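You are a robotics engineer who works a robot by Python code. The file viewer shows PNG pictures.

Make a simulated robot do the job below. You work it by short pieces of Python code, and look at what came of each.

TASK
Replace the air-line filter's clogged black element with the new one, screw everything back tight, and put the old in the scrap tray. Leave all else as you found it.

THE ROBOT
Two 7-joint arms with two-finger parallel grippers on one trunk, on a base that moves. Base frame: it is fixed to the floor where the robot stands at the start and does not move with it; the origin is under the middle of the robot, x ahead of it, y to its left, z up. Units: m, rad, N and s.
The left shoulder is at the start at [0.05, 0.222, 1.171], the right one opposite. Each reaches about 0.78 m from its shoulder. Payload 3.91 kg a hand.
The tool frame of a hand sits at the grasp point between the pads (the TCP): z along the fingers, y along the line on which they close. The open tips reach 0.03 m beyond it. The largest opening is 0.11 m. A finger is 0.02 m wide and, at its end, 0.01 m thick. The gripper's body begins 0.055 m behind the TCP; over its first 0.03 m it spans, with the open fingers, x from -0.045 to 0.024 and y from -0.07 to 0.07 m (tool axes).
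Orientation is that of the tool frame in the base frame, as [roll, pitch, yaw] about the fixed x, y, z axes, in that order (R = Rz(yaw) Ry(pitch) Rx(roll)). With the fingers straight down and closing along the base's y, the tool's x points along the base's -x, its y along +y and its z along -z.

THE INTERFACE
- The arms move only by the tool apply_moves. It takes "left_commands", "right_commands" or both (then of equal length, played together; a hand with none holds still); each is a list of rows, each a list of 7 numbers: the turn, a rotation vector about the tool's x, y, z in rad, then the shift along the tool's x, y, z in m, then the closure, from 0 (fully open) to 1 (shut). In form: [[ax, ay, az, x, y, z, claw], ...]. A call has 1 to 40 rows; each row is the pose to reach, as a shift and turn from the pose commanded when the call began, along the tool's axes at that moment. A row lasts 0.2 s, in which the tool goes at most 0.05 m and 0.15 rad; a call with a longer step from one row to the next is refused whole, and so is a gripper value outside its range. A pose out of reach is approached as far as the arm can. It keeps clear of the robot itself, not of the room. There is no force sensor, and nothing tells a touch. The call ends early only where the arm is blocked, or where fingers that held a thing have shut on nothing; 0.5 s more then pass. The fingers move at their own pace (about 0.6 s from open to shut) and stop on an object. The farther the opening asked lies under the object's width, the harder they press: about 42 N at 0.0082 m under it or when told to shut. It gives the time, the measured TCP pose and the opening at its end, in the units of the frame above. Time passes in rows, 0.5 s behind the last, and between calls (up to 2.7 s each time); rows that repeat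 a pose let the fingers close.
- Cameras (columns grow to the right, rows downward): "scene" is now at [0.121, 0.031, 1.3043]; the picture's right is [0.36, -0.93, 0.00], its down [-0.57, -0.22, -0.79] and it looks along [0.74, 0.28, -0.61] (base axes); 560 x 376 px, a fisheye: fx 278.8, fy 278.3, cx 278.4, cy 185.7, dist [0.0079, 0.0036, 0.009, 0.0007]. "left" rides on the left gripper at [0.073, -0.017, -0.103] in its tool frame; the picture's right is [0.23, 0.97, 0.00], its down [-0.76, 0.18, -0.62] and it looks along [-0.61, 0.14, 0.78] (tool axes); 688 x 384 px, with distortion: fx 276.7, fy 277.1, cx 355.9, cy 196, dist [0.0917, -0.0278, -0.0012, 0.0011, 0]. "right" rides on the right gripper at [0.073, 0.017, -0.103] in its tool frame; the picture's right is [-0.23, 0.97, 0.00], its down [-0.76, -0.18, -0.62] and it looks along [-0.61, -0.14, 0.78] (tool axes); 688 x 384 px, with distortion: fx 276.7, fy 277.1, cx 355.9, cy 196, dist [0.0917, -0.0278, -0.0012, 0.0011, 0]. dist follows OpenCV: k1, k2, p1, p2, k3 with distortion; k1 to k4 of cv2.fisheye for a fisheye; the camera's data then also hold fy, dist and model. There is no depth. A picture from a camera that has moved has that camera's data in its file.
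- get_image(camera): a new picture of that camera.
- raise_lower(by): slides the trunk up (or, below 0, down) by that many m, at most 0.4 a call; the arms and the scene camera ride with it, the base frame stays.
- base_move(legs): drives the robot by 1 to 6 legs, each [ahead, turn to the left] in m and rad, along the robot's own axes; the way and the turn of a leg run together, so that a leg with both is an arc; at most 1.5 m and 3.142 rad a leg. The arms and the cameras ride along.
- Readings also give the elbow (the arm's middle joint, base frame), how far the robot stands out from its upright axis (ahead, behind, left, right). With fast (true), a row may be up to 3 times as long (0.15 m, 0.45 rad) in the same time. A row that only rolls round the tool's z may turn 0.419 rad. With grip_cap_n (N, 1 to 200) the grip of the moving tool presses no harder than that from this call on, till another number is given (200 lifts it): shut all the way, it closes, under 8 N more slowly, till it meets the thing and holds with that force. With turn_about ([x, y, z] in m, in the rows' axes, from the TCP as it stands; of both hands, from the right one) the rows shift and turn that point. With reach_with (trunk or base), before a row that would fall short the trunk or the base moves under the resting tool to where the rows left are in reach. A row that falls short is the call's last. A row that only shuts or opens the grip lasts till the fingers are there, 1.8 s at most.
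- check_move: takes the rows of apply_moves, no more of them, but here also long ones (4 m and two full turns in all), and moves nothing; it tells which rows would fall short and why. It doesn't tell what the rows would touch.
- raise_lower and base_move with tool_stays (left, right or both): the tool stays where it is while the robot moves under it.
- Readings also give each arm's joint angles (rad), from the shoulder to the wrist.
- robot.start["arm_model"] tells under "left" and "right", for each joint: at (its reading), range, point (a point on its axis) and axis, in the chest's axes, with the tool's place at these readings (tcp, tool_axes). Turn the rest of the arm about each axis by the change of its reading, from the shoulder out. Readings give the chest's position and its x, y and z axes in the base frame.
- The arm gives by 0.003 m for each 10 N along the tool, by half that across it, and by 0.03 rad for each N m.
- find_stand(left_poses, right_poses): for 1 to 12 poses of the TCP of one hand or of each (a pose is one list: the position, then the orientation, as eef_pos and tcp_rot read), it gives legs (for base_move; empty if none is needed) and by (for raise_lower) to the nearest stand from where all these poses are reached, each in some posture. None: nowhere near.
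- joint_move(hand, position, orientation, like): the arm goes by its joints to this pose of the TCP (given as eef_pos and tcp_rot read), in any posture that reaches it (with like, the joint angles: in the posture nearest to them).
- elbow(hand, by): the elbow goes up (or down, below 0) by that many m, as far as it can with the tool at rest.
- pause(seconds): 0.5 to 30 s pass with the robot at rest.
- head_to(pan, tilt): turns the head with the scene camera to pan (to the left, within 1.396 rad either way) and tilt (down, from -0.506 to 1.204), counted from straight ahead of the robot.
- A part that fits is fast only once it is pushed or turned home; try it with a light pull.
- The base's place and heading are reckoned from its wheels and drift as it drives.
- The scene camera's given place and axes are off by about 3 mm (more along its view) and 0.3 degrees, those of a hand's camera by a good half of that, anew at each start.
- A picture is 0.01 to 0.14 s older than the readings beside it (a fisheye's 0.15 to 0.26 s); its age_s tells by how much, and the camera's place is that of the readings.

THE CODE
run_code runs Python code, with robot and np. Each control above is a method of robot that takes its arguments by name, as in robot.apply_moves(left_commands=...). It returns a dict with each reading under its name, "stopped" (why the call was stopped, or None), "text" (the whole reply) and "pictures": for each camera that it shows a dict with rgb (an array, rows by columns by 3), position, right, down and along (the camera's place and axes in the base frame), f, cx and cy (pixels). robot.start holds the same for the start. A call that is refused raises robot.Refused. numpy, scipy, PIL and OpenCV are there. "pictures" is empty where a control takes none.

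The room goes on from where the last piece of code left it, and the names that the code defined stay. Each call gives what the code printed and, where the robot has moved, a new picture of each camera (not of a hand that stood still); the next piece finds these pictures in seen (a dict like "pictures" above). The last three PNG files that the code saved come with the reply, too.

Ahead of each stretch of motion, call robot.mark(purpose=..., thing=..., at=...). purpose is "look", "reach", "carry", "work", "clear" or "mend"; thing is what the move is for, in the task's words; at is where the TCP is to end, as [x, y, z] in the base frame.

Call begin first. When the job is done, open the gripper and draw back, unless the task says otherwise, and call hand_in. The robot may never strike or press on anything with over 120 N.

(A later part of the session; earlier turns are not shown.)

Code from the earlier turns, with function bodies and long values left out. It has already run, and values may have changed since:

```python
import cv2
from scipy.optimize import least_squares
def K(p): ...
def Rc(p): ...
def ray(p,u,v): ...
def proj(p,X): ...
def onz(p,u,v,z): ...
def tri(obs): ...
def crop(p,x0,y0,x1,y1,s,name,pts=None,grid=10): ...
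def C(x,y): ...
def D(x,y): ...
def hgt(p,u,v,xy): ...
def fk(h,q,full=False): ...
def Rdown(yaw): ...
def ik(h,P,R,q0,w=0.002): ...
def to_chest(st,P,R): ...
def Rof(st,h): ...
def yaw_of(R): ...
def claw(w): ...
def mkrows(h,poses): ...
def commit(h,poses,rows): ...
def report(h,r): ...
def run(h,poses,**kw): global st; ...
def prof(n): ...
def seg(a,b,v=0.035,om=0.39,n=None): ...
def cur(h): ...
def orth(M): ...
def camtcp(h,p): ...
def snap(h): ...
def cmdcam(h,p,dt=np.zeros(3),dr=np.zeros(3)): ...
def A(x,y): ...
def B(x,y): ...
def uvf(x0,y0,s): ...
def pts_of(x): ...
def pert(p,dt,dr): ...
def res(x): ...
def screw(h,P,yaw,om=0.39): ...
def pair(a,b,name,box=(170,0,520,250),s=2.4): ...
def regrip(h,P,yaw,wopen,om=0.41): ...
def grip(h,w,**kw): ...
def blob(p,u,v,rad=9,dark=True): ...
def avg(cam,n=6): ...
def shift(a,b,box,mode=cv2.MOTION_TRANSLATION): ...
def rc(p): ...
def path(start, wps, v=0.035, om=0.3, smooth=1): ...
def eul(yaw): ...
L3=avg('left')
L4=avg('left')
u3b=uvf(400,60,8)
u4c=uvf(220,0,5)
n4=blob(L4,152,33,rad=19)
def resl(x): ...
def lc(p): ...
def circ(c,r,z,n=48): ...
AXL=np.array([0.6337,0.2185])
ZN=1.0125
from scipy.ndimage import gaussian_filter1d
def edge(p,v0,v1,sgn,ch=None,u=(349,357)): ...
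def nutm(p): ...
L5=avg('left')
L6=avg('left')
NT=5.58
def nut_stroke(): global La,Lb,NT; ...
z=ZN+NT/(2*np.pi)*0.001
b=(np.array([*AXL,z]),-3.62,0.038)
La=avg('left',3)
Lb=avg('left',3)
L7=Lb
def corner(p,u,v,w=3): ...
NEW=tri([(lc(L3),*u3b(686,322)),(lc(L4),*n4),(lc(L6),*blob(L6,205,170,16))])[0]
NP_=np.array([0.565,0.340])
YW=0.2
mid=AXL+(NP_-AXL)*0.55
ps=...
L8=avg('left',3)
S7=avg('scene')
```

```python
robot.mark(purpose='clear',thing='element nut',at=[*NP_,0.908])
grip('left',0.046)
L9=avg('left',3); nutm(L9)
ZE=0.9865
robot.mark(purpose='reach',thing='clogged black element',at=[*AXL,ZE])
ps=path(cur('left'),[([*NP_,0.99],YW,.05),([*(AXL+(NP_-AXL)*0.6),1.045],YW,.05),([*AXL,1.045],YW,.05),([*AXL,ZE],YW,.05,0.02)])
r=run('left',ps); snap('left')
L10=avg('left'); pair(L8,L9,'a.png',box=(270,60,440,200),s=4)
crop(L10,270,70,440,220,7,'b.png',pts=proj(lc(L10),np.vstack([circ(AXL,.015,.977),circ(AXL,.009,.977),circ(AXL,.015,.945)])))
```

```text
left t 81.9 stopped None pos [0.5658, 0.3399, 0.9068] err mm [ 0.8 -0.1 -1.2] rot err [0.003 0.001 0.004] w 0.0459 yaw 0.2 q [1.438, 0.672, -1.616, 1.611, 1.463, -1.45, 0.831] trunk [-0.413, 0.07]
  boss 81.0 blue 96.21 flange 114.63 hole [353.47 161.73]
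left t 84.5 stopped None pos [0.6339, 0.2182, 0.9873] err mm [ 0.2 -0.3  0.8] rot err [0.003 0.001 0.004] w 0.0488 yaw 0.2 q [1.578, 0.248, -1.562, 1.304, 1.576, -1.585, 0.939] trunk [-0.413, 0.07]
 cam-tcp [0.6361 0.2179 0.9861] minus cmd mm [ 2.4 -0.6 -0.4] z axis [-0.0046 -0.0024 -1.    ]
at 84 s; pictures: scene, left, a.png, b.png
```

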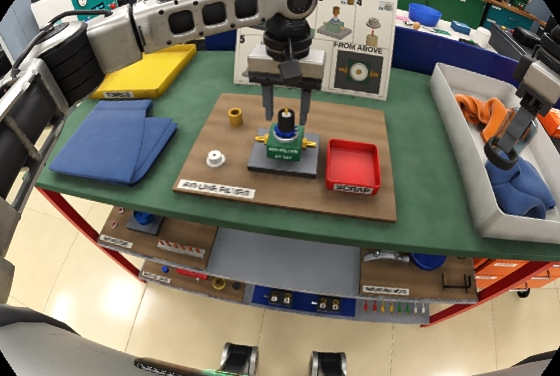

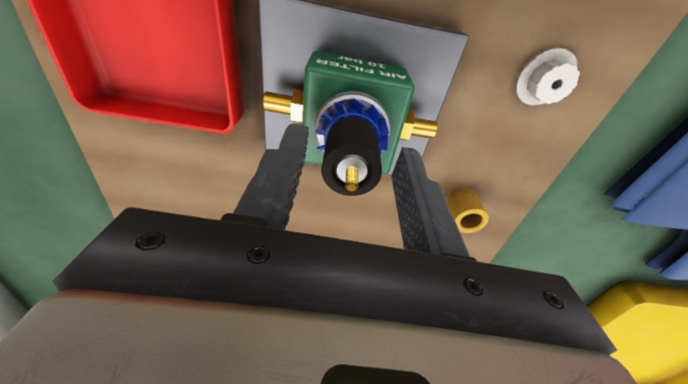

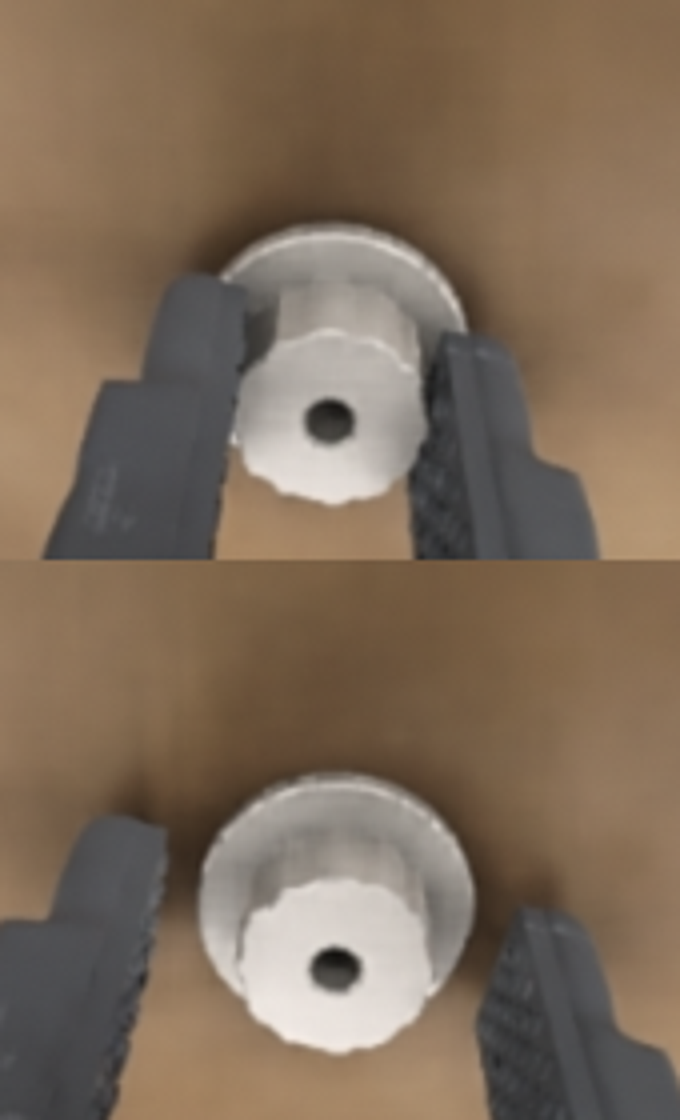

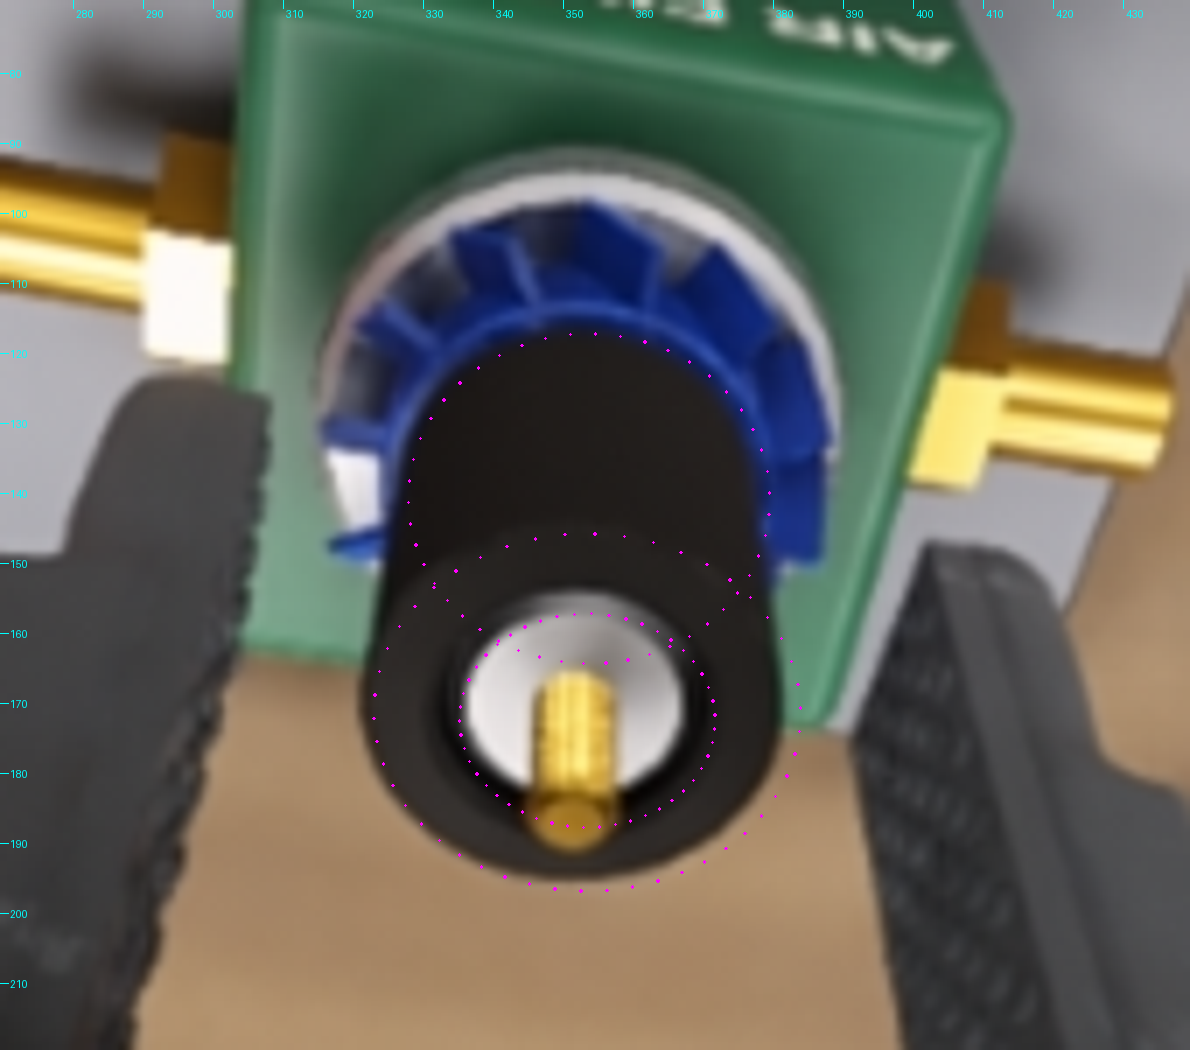

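```python
robot.mark(purpose='work',thing='clogged black element',at=[*AXL,1.052])
grip('left',0.0,grip_cap_n=25)
L11=avg('left')
r=run('left',path(cur('left'),[([*AXL,ZE+0.008],YW,0,0.006),([*AXL,1.052],YW,0,0.018)])); snap('left')
L12=avg('left'); pair(L11,L12,'a.png',box=(270,50,440,210),s=4)
S8=avg('scene'); crop(S8,240,60,390,200,8,'b.png')
for uv in [(157,43),(247,6),(299,118)]: print(onz(lc(L3),*uv,.90))
print(tri([(lc(L3),247,8),(lc(L4),468,135)]),tri([(lc(L3),297,118),(lc(L10),232,129)]),tri([(lc(L3),158,44),(lc(L4),587,99)]))
```

```text
left t 85.4 stopped None pos [0.6333, 0.2177, 0.987] err mm [-0.4 -0.8  0.5] rot err [ 0.002  0.001 -0.003] w 0.0293 yaw 0.2 q [1.578, 0.248, -1.56, 1.307, 1.576, -1.587, 0.935] trunk [-0.413, 0.07]
left t 87.1 stopped None pos [0.6349, 0.219, 1.0514] err mm [ 1.2  0.5 -0.6] rot err [ 0.002  0.001 -0.003] w 0.029 yaw 0.2 q [1.674, 0.236, -1.487, 1.274, 1.635, -1.705, 0.923] trunk [-0.413, 0.07]
 cam-tcp [0.6352 0.2183 1.0527] minus cmd mm [ 1.5 -0.2  0.7] z axis [-0.0039 -0.0026 -1.    ]
[0.6061 0.028  0.9   ]
[0.5812 0.1241 0.9   ]
[0.6876 0.1494 0.9   ]
(array([0.5835, 0.1186, 0.8963]), [0.0037, 0.0037]) (array([0.6972, 0.1398, 0.8769]), [0.0015, 0.0015]) (array([0.6079, 0.0245, 0.8958]), [0.0013, 0.0013])
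at 87 s; pictures: scene, left, a.png, b.png
```

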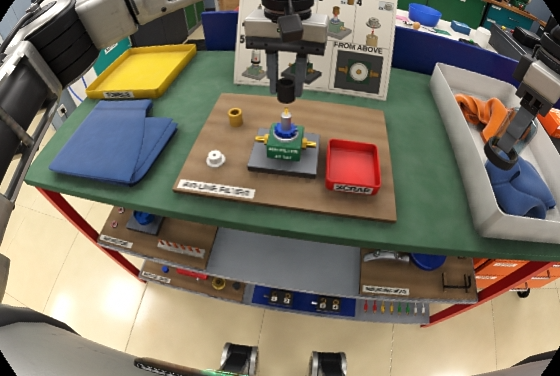

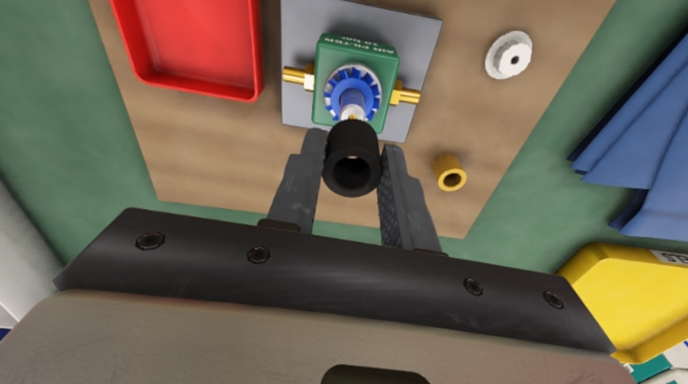

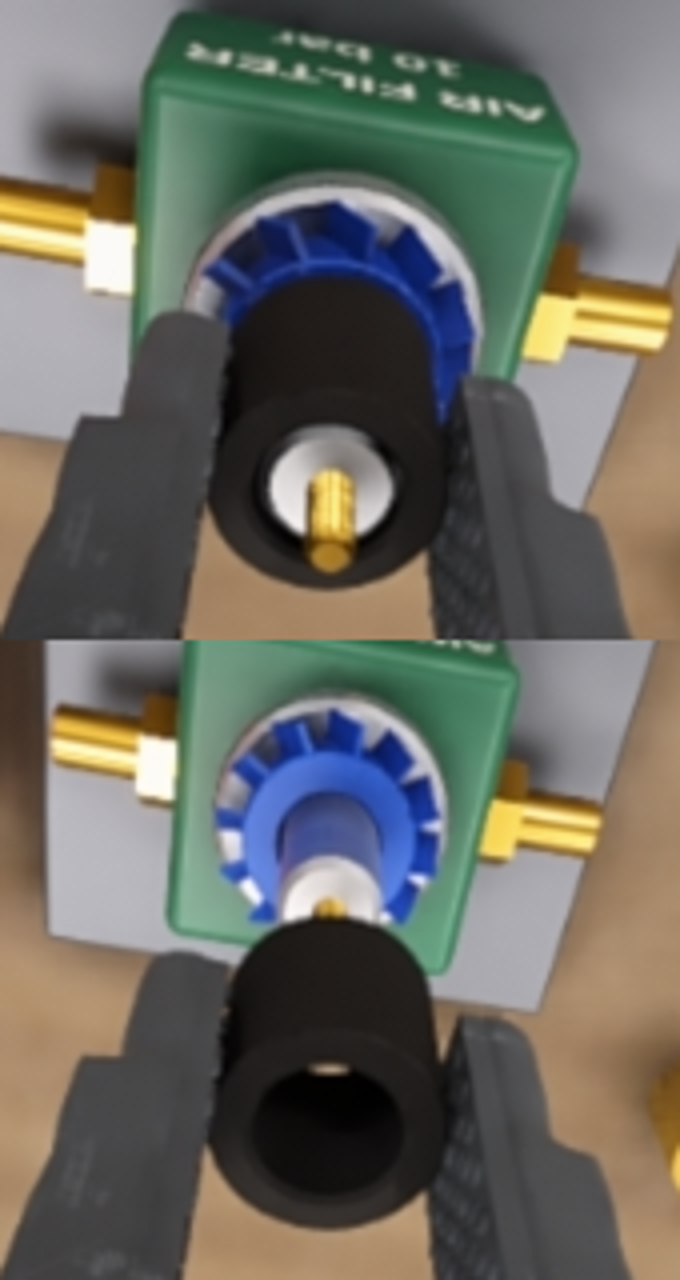

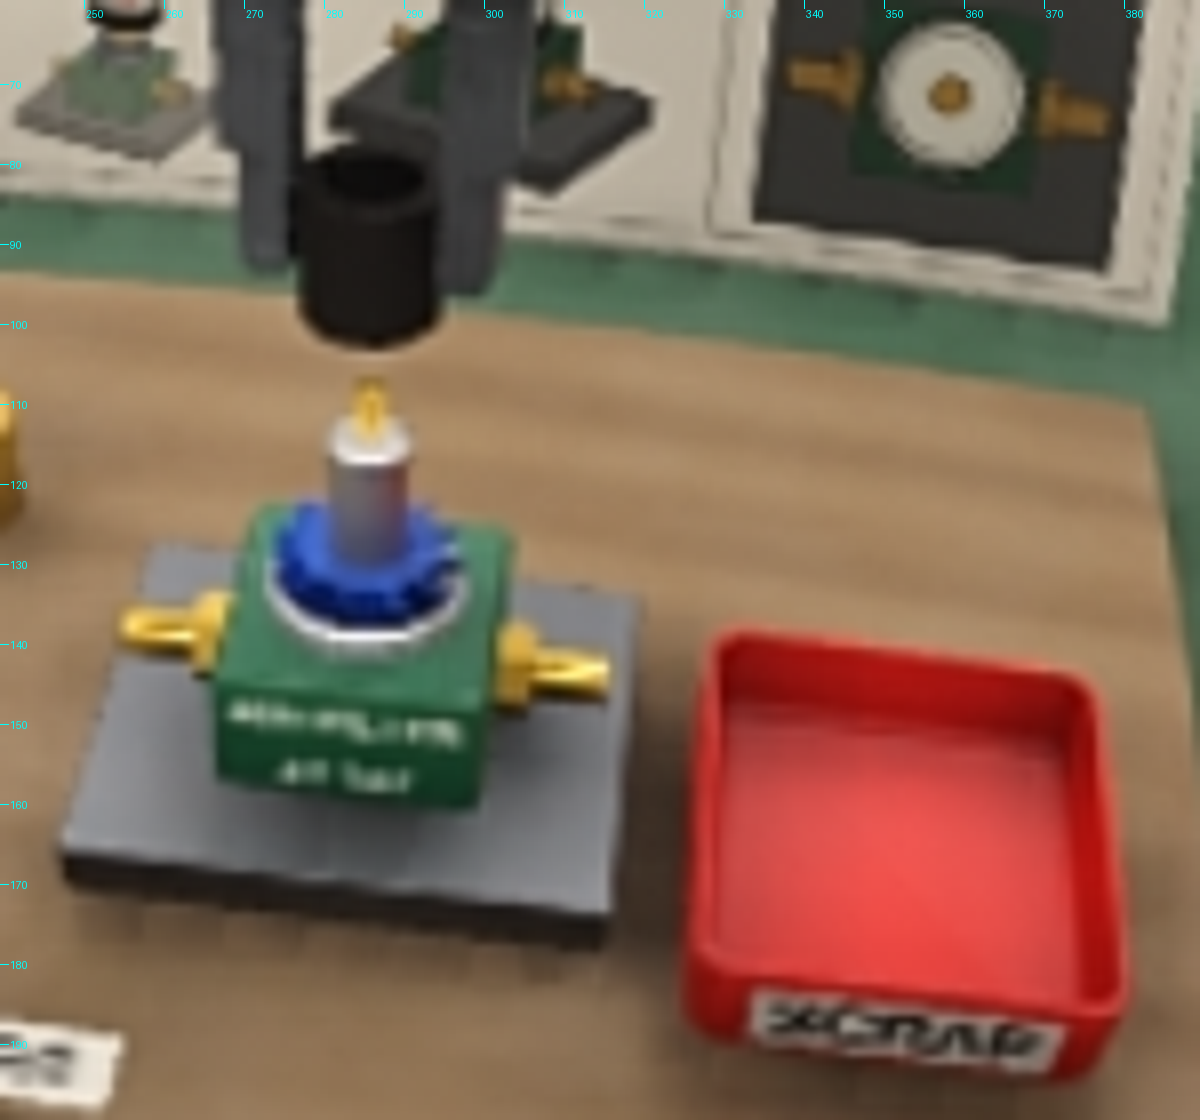

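```python
TR=np.array([0.643,0.086])
robot.mark(purpose='carry',thing='clogged black element',at=[*TR,0.913])
ps=path(cur('left'),[([*(AXL+(TR-AXL)*0.6),1.05],YW,0),([*TR,0.99],YW,0),([*TR,0.927],YW,0,0.03),([*TR,0.913],YW,0,0.007)])
t=robot.check_move(left_commands=mkrows('left',ps))['text']; print(t)
if 'every row' in t:
    r=run('left',ps); snap('left')
    L13=avg('left',3); crop(avg('scene'),240,80,420,220,6,'b.png')
crop(L12,425,140,485,205,14,'a.png')
```

```text
every row is in reach
left t 89.3 stopped None pos [0.646, 0.0858, 0.9191] err mm [ 3.  -0.2  6.1] rot err [ 0.001 -0.001 -0.003] w 0.029 yaw 0.2 q [1.475, -0.141, -1.653, 1.019, 1.525, -1.463, 1.044] trunk [-0.413, 0.07]
 cam-tcp [0.6465 0.0846 0.9186] minus cmd mm [ 3.5 -1.4  5.6] z axis [-0.0005 -0.004  -1.    ]
at 89 s; pictures: scene, left, b.png, a.png
```

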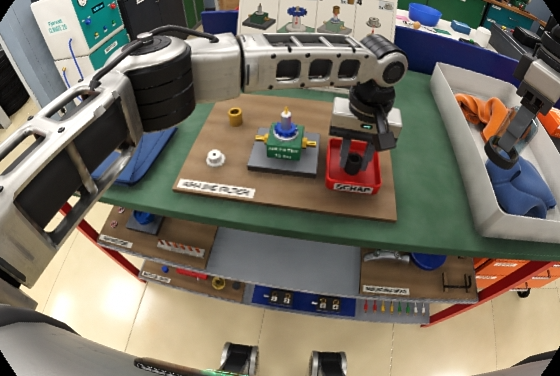

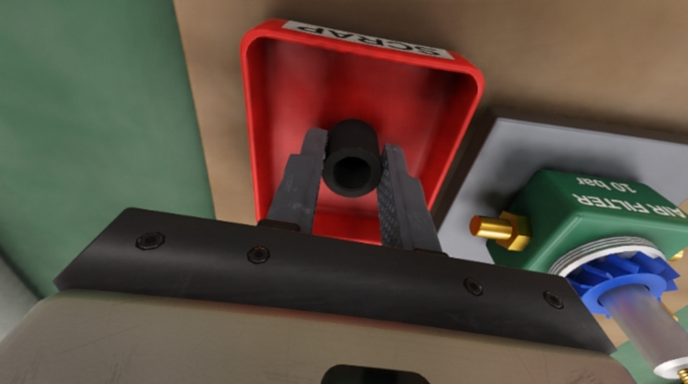

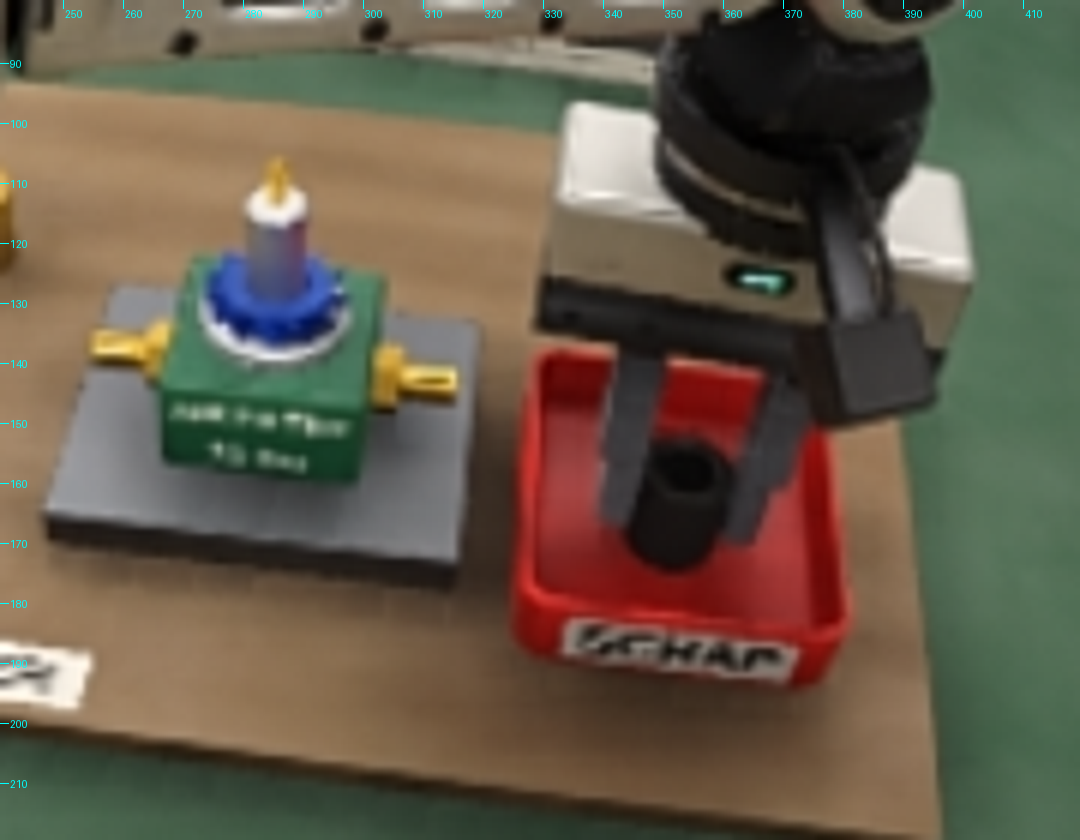

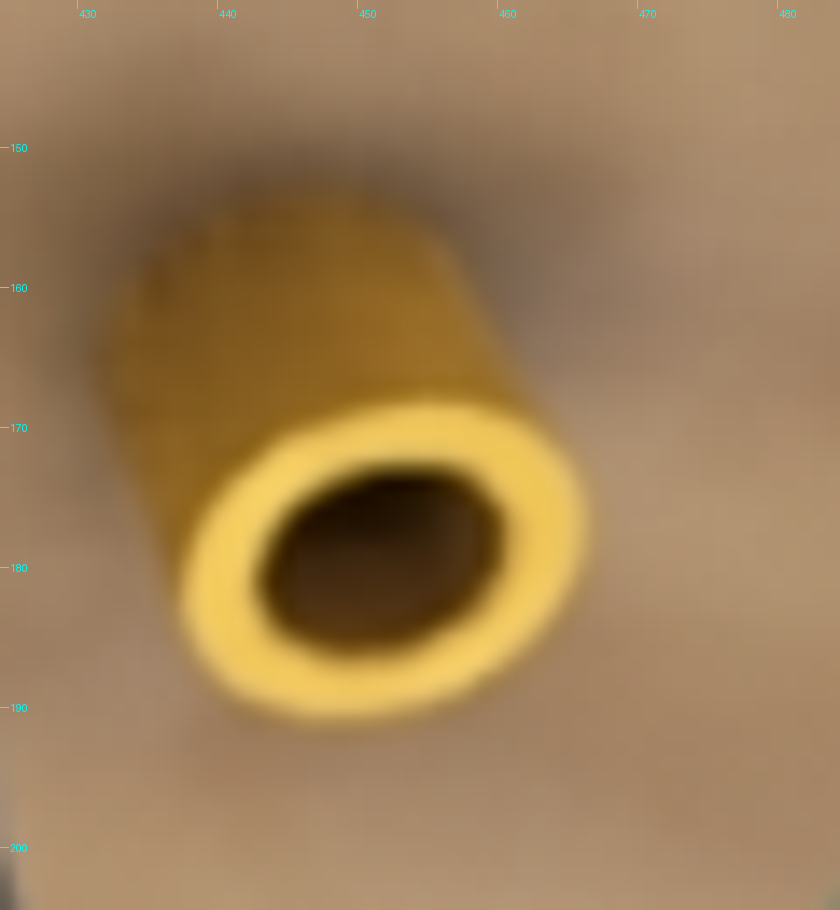

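```python
NEW,e=tri([(lc(L3),*u3b(686,322)),(lc(L4),151.8,33.0),(lc(L6),203.6,170.0),(lc(L12),451.7,179.3)]); print(NEW,e)
robot.mark(purpose='clear',thing='clogged black element',at=[*TR,0.919])
run('left',[(np.array([*TR,0.918]),YW,0.0),(np.array([*TR,0.919]),YW,0.048)])
robot.mark(purpose='reach',thing='new element',at=[NEW[0],NEW[1],NEW[2]+0.01])
N2=NEW[:2].copy()
ps=path(cur('left'),[([*TR,0.935],YW,.048,.015),([*TR,1.0],YW,.048),([*(TR+(N2-TR)*0.25),1.05],YW,.052),([*(TR+(N2-TR)*0.8),1.05],YW,.052),([*N2,1.0],YW,.052),([*N2,NEW[2]+0.04],YW,.052,0.025)],v=0.04)
t=robot.check_move(left_commands=mkrows('left',ps))['text']; print(t)
if 'every row' in t:
    r=run('left',ps); snap('left')
    L14=avg('left'); crop(L14,280,80,430,200,8,'a.png',pts=proj(lc(L14),np.vstack([circ(NEW,.015,NEW[2]),circ(NEW,.009,NEW[2]),circ(NEW,.015,NEW[2]-.032)])))
```

```text
[0.6816 0.3595 0.9047] [0.0006, 0.0003, 0.0017, 0.0013]
left t 90.3 stopped None pos [0.6429, 0.0842, 0.9201] err mm [-0.1 -1.8  1.1] rot err [ 0.     0.001 -0.003] w 0.048 yaw 0.2 q [1.477, -0.134, -1.651, 1.035, 1.525, -1.466, 1.052] trunk [-0.413, 0.07]
every row is in reach
left t 93.6 stopped None pos [0.6817, 0.3578, 0.9443] err mm [ 0.1 -1.7 -0.4] rot err [ 0.001 -0.001 -0.003] w 0.0513 yaw 0.2 q [1.496, 0.3, -1.564, 0.869, 1.525, -1.513, 0.445] trunk [-0.413, 0.07]
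 cam-tcp [0.6826 0.3574 0.945 ] minus cmd mm [ 1.  -2.1  0.3] z axis [-0.0031 -0.003  -1.    ]
at 94 s; pictures: scene, left, a.png
```

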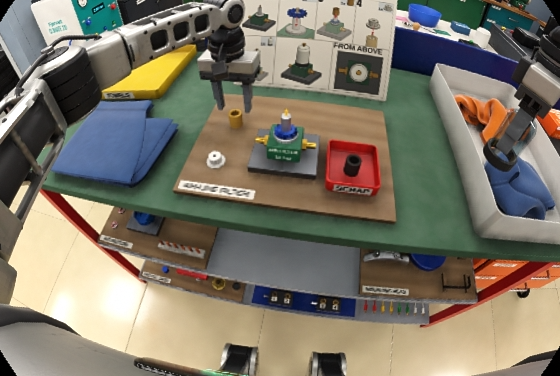

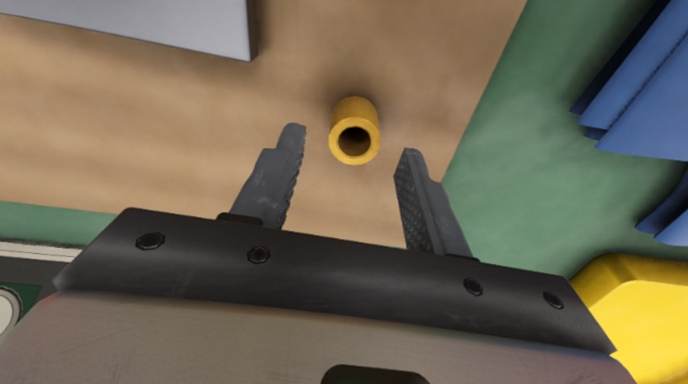

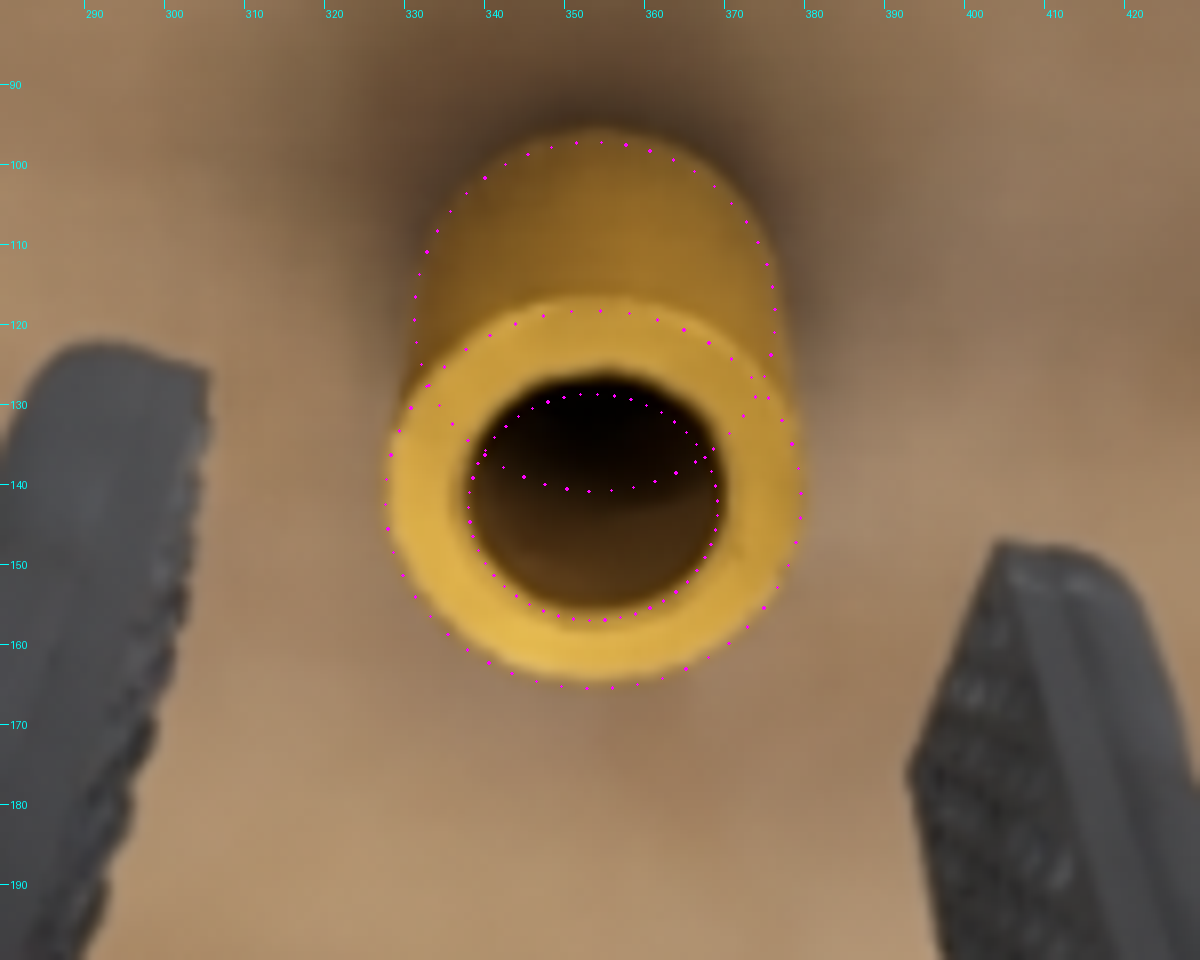

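```python
N2=np.array([0.6813,0.3605]); zg=NEW[2]+0.0097
robot.mark(purpose='reach',thing='new element',at=[*N2,zg])
a=([*N2,zg],YW,0.046)
run('left',seg(cur('left'),a,v=0.015)+[(a[0],YW,0.0)],grip_cap_n=25)
L15=avg('left')
robot.mark(purpose='carry',thing='new element',at=[*AXL,ZE])
ps=path(cur('left'),[([*N2,1.01],YW,0),([*(N2+(AXL-N2)*0.35),1.058],YW,0),([*AXL,1.058],YW,0,0.03),([*AXL,1.038],YW,0,0.012)])
r=run('left',ps); snap('left')
L16=avg('left'); pair(L12,L16,'a.png',box=(280,50,430,210),s=4.2); crop(avg('scene'),240,60,330,185,8,'b.png')
```

```text
left t 95.6 stopped None pos [0.6826, 0.3602, 0.9149] err mm [ 1.3 -0.3  0.5] rot err [ 0.001 -0.001 -0.003] w 0.0291 yaw 0.2 q [1.44, 0.29, -1.567, 0.84, 1.501, -1.463, 0.429] trunk [-0.413, 0.07]
left t 98.2 stopped None pos [0.6339, 0.2174, 1.0376] err mm [ 0.2 -1.1 -0.4] rot err [-0.001 -0.    -0.003] w 0.0291 yaw 0.2 q [1.655, 0.239, -1.504, 1.286, 1.627, -1.676, 0.929] trunk [-0.413, 0.07]
 cam-tcp [0.6347 0.2174 1.0376] minus cmd mm [ 1.  -1.1 -0.4] z axis [-0.0008 -0.0049 -1.    ]
at 98 s; pictures: scene, left, a.png, b.png
```

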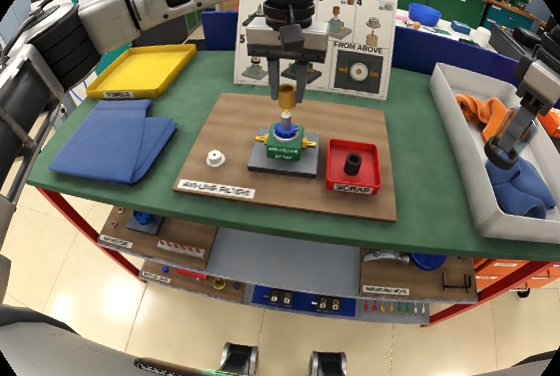

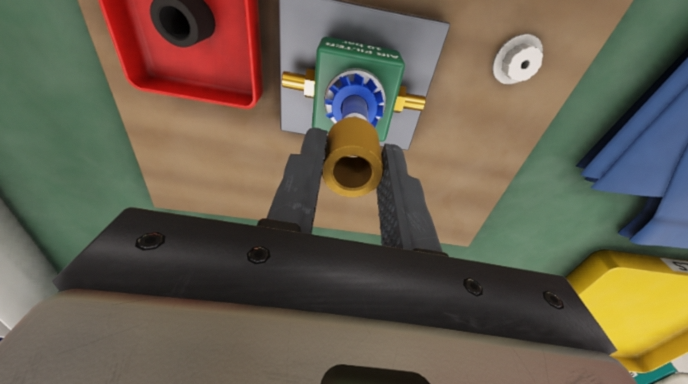

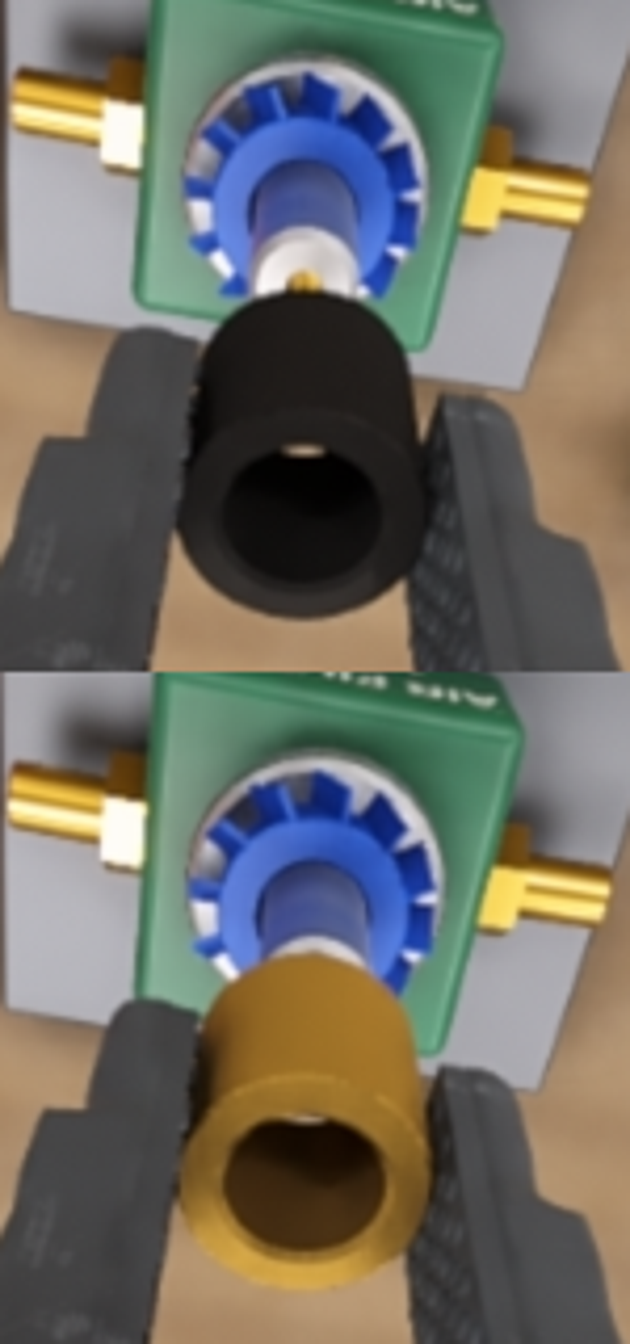

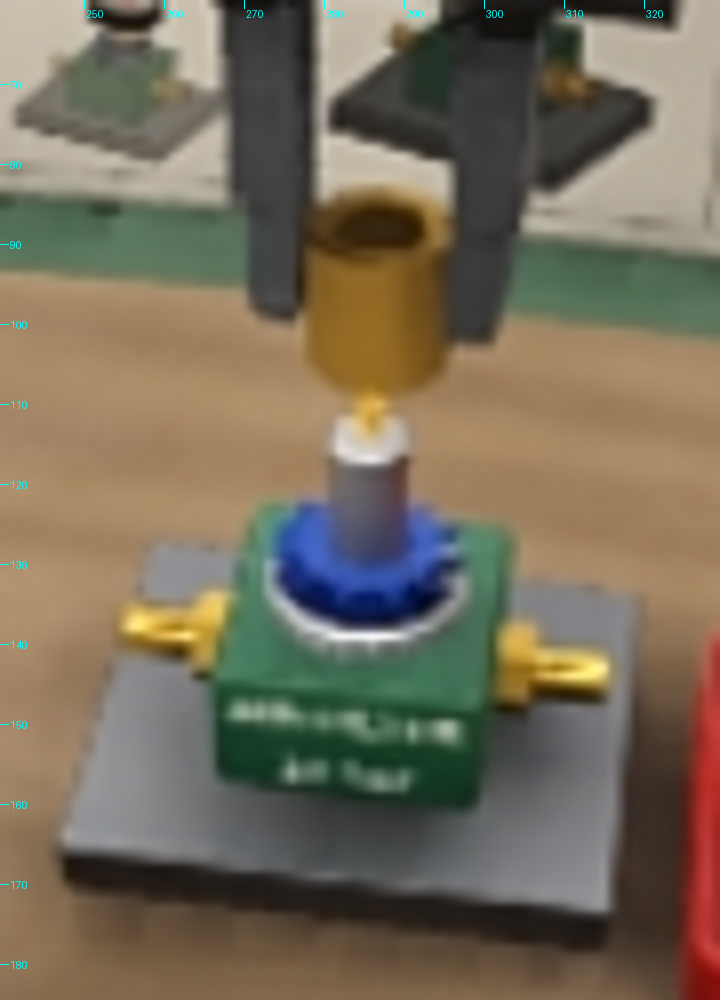

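```python
from scipy.ndimage import map_coordinates
def fitc(c,ctr,r,z,f,sgn,angs,dr=0.002,fixr=False):
    img=f(c['rgb'].astype(float)); ctr=np.array(ctr[:2],float)
    for it in range(3):
        pts=[]
        for a in angs:
            rr=np.linspace(r-dr,r+dr,41); d=np.array([np.cos(a),np.sin(a)]); X=np.c_[ctr+rr[:,None]*d,np.full(41,z)]; uv=proj(c,X)
            g=sgn*gaussian_filter1d(map_coordinates(img,[uv[:,1],uv[:,0]],order=1),4,order=1,mode='nearest'); pts.append(ctr+rr[np.argmax(g)]*d)
        pts=np.array(pts)
        s=least_squares(lambda x:np.r_[np.linalg.norm(pts-x[:2],axis=1)-(r if fixr else x[2]),0*x[2]]*1000,np.r_[ctr,r],loss='soft_l1',f_scale=0.15); ctr=s.x[:2]
        if not fixr: r=s.x[2]
    return ctr,round(r,5),round(float(np.median(abs(s.fun))),2)
def near(p,w): return p['cmd'][1]+np.pi+0.23+np.linspace(-w,w,40)
red=lambda a:a[...,0]
for n,p in (('L10',L10),('L11',L11),('L12',L12),('L16',L16),('L4',L4),('L5',L5),('L6',L6),('L7',L7)):
    print(n,'boss',fitc(lc(p),AXL,.0225,.9335,red,-1,near(p,1.7)))
print('old top',fitc(lc(L12),AXL,.015,1.052-.0095,lambda a:a.mean(2),1,near(L12,1.0)+np.pi,fixr=True),'bot',fitc(lc(L12),AXL,.015,1.052-.0415,lambda a:a.mean(2),1,near(L12,1.2),fixr=True))
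print('old on stem top',fitc(lc(L11),AXL,.015,ZE-.0095,lambda a:a.mean(2),1,near(L12,1.0)+np.pi,fixr=True),'bot',fitc(lc(L11),AXL,.015,ZE-.0415,lambda a:a.mean(2),1,near(L12,1.2),fixr=True))
print('new top',fitc(lc(L16),AXL,.015,1.038-.0095,lambda a:a[...,2],1,near(L16,1.0)+np.pi,fixr=True),'bot',fitc(lc(L16),AXL,.015,1.038-.0415,lambda a:a[...,2],1,near(L16,1.2),fixr=True))
```

```text
L10 boss (array([0.6338, 0.2176]), np.float64(0.023), 0.09)
L11 boss (array([0.6342, 0.2183]), np.float64(0.02266), 0.11)
L12 boss (array([0.6341, 0.2175]), np.float64(0.0227), 0.09)
L16 boss (array([0.6339, 0.2193]), np.float64(0.0229), 0.08)
L4 boss (array([0.6333, 0.2188]), np.float64(0.02334), 0.09)
L5 boss (array([0.6333, 0.2195]), np.float64(0.02326), 0.08)
L6 boss (array([0.6333, 0.2203]), np.float64(0.02359), 0.09)
L7 boss (array([0.6333, 0.2187]), np.float64(0.02304), 0.1)
old top (array([0.6342, 0.2176]), 0.015, 0.08) bot (array([0.6346, 0.2179]), 0.015, 0.0)
old on stem top (array([0.6342, 0.2176]), 0.015, 0.08) bot (array([0.6336, 0.2175]), 0.015, 0.1)
new top (array([0.6336, 0.2178]), 0.015, 0.2) bot (array([0.6338, 0.2178]), 0.015, 0.1)
at 98 s; pictures: none, as the robot has not moved
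```

```python
E2=AXL+[0.0002,0.0014]
robot.mark(purpose='work',thing='new element',at=[*E2,ZE])
r=run('left',[(np.array([*E2,z]),YW,0) for z in (1.033,1.026,1.019,1.012)]); p=snap('left')
L17=avg('left',3); print('boss',fitc(lc(L17),E2,.0225,.9335,red,-1,near(L17,1.5))[0]-E2)
if r['left_eef_pos'][2]<1.015:
    r=run('left',[(np.array([*E2,z]),YW,0) for z in (1.005,0.996,0.989,0.9855,0.9835)]); snap('left')
L18=avg('left'); pair(L11,L18,'a.png',box=(280,50,430,210),s=4.2); crop(avg('scene'),240,60,330,185,8,'b.png')
```

```text
left t 99.4 stopped None pos [0.6347, 0.2183, 1.0127] err mm [ 0.8 -1.6  0.7] rot err [-0.002 -0.    -0.003] w 0.0291 yaw 0.2 q [1.627, 0.251, -1.55, 1.304, 1.614, -1.616, 0.93] trunk [-0.413, 0.07]
 cam-tcp [0.6348 0.2191 1.0111] minus cmd mm [ 0.9 -0.8 -0.9] z axis [-0.0025 -0.0057 -1.    ]
boss [ 0.0003 -0.001 ]
left t 100.6 stopped None pos [0.6334, 0.2199, 0.9859] err mm [-0.5  0.   2.4] rot err [-0.    -0.002 -0.003] w 0.0291 yaw 0.2 q [1.581, 0.253, -1.566, 1.309, 1.578, -1.578, 0.93] trunk [-0.413, 0.07]
 cam-tcp [0.6339 0.2187 0.9864] minus cmd mm [-0.  -1.2  2.9] z axis [ 0.0012 -0.0049 -1.    ]
at 101 s; pictures: scene, left, a.png, b.png
```

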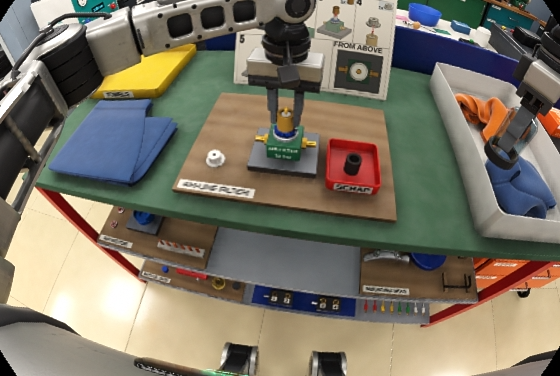

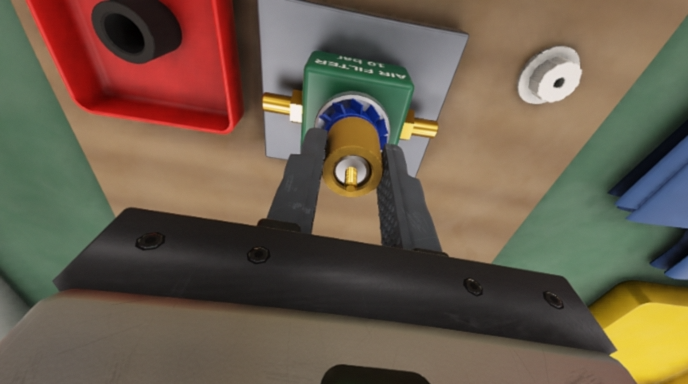

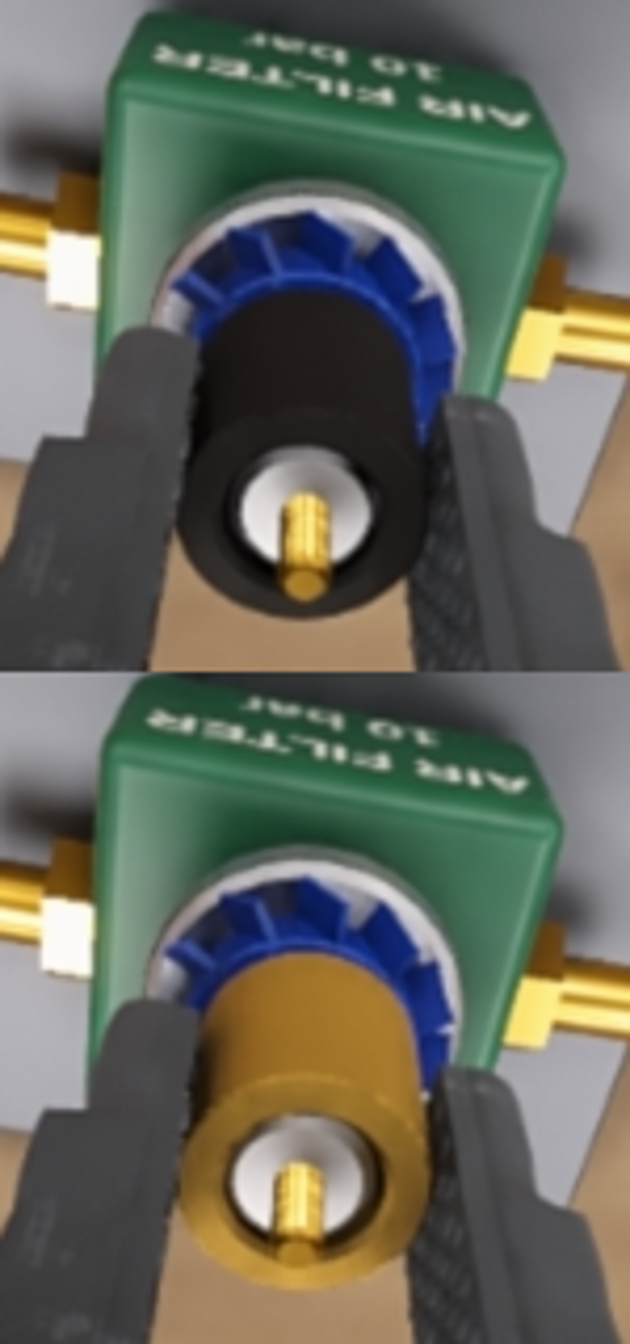

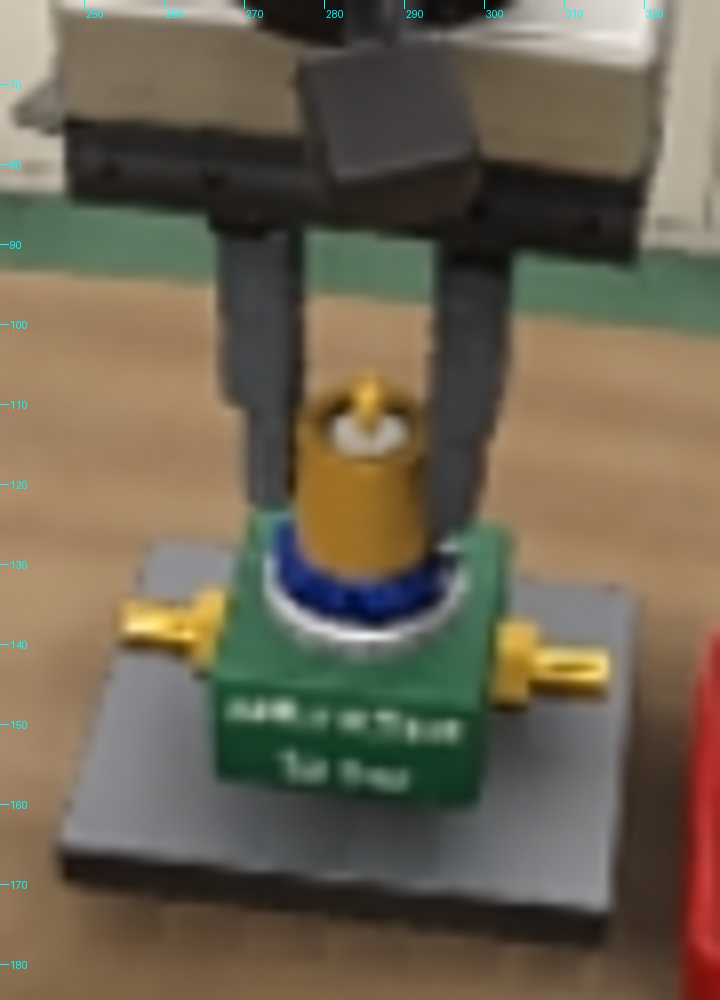

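```python
print(tri([(lc(L9),353.47,161.73),(lc(L10),*blob(L10,557,84,8)),(lc(L12),*blob(L12,514,60,7)),(lc(L16),*blob(L16,525,64,7))]))
print(onz(lc(L9),353.47,161.73,.8906)-onz(lc(L8),351.7,164.75,.8906),onz(lc(L9),353.47,161.73,.889)-onz(lc(L8),351.7,164.75,.8906))
E3=AXL+[0.0,0.0007]
robot.mark(purpose='clear',thing='new element',at=[*E3,ZE])
run('left',[(np.array([*E3,0.9858]),YW,0),(np.array([*E3,0.986]),YW,0.048)])
L19=avg('left',3)
robot.mark(purpose='reach',thing='element nut',at=[*NP_,0.907])
ps=path(cur('left'),[([*E3,1.045],YW,.046,0.025),([*(AXL+(NP_-AXL)*0.6),1.04],YW,.046),([*NP_,0.985],YW,.046),([*NP_,0.925],YW,.046,0.025)])
r=run('left',ps); snap('left')
L20=avg('left'); h=blob(L20,353,149,10); print(h,onz(lc(L20),*h,.8896))
print(tri([(lc(L9),353.47,161.73),(lc(L20),*h)]))
pair(L19,L20,'a.png',box=(280,50,430,210),s=4.2); crop(avg('scene'),240,80,330,185,8,'b.png')
```

```text
(array([0.5643, 0.3397, 0.8889]), [0.0001, 0.0007, 0.0007, 0.0013])
[-0.002   0.0001  0.    ] [-0.0011  0.0005 -0.0016]
left t 101.3 stopped None pos [0.6327, 0.2189, 0.9851] err mm [-1.  -0.3 -0.9] rot err [ 0.002 -0.002 -0.003] w 0.0484 yaw 0.2 q [1.58, 0.255, -1.566, 1.314, 1.576, -1.578, 0.935] trunk [-0.413, 0.07]
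left t 103.9 stopped None pos [0.5633, 0.3387, 0.9248] err mm [-1.7 -1.3 -0.2] rot err [-0.001 -0.    -0.003] w 0.0454 yaw 0.2 q [1.466, 0.681, -1.609, 1.634, 1.484, -1.47, 0.833] trunk [-0.413, 0.07]
 cam-tcp [0.5647 0.3383 0.9238] minus cmd mm [-0.3 -1.7 -1.2] z axis [-0.0019 -0.0043 -1.    ]
[354.5598 149.369 ] [0.5659 0.341  0.8896]
(array([0.5855, 0.3494, 0.8513]), [0.0004, 0.0004])
at 104 s; pictures: scene, left, a.png, b.png
```

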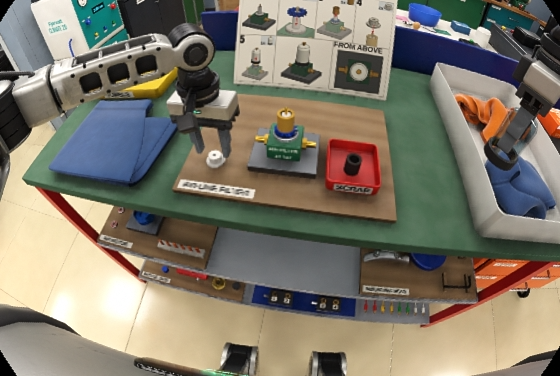

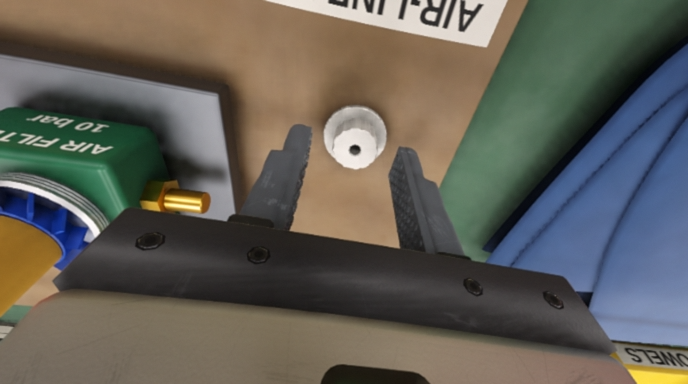

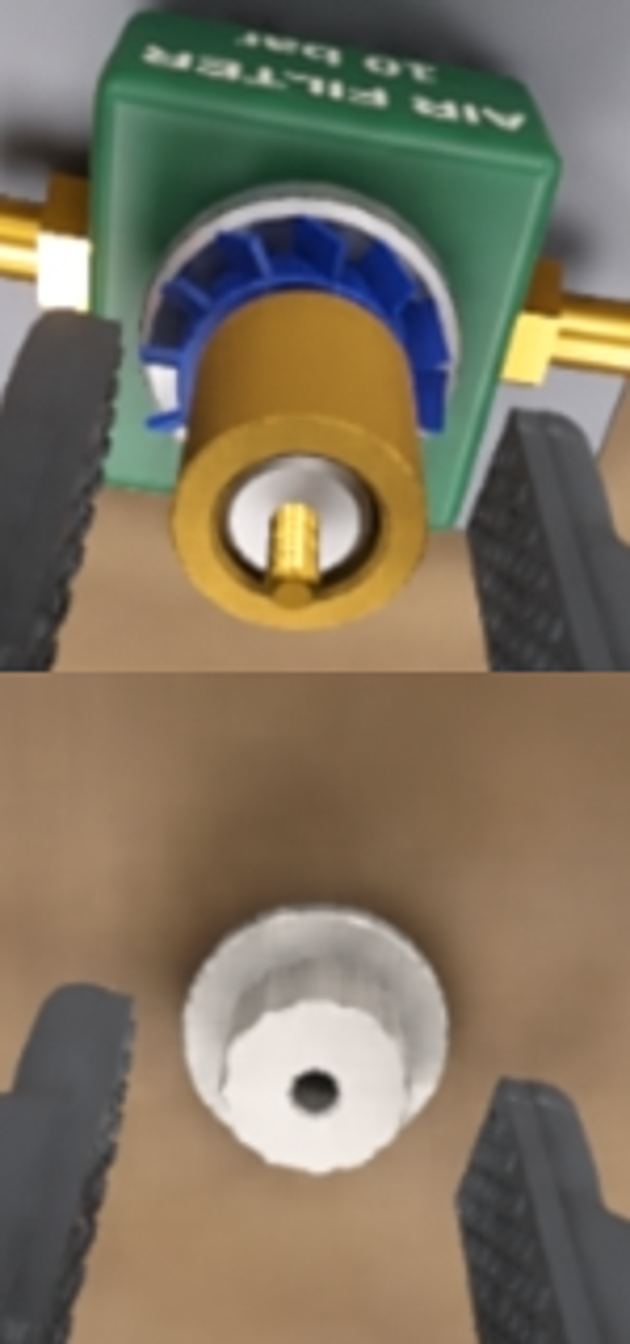

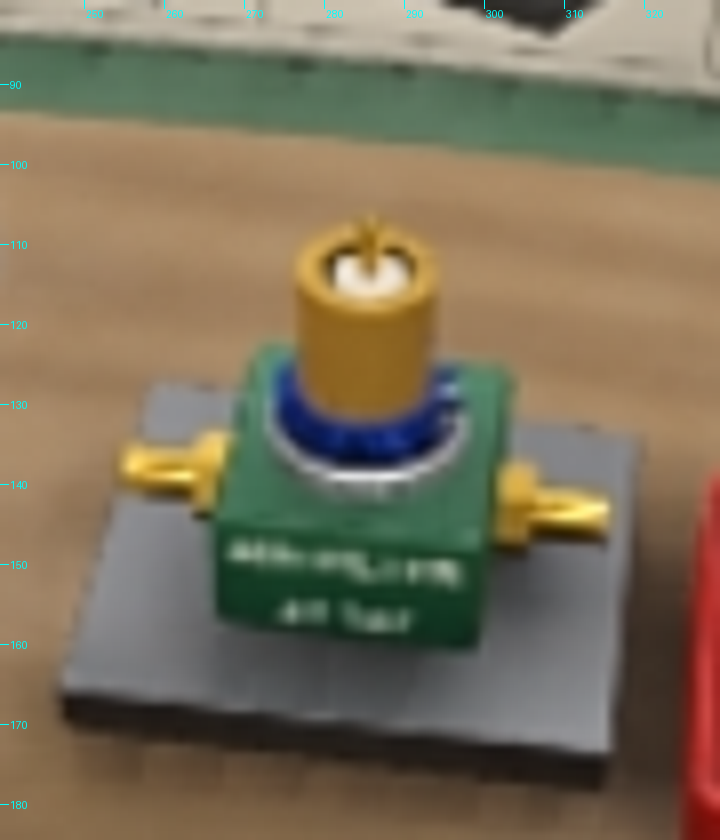

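```python
off=onz(lc(L8),351.7,164.75,.8906)[:2]-NP_; print(off)
G=onz(lc(L20),*h,.8896)[:2]-off; G=NP_+(G-NP_)*0.7; print(G)
r=run('left',seg(cur('left'),([*G,0.907],YW,0.038),v=0.012)); snap('left')
L21=avg('left'); h=blob(L21,352,164,11); print(h,onz(lc(L21),*h,.8896)[:2]-off-G)
pair(L8,L21,'a.png',box=(280,80,430,210),s=4.5)
```

```text
[ 0.0005 -0.0008]
[0.5653 0.3412]
left t 104.9 stopped None pos [0.5643, 0.3398, 0.9071] err mm [-1.  -1.4  0.1] rot err [-0.001 -0.    -0.003] w 0.0392 yaw 0.2 q [1.431, 0.677, -1.62, 1.613, 1.456, -1.438, 0.82] trunk [-0.413, 0.07]
 cam-tcp [0.5661 0.3396 0.9049] minus cmd mm [ 0.8 -1.6 -2.1] z axis [-0.0011 -0.0039 -1.    ]
[351.0251 162.9029] [-0.0009 -0.0008]
at 105 s; pictures: scene, left, a.png
```

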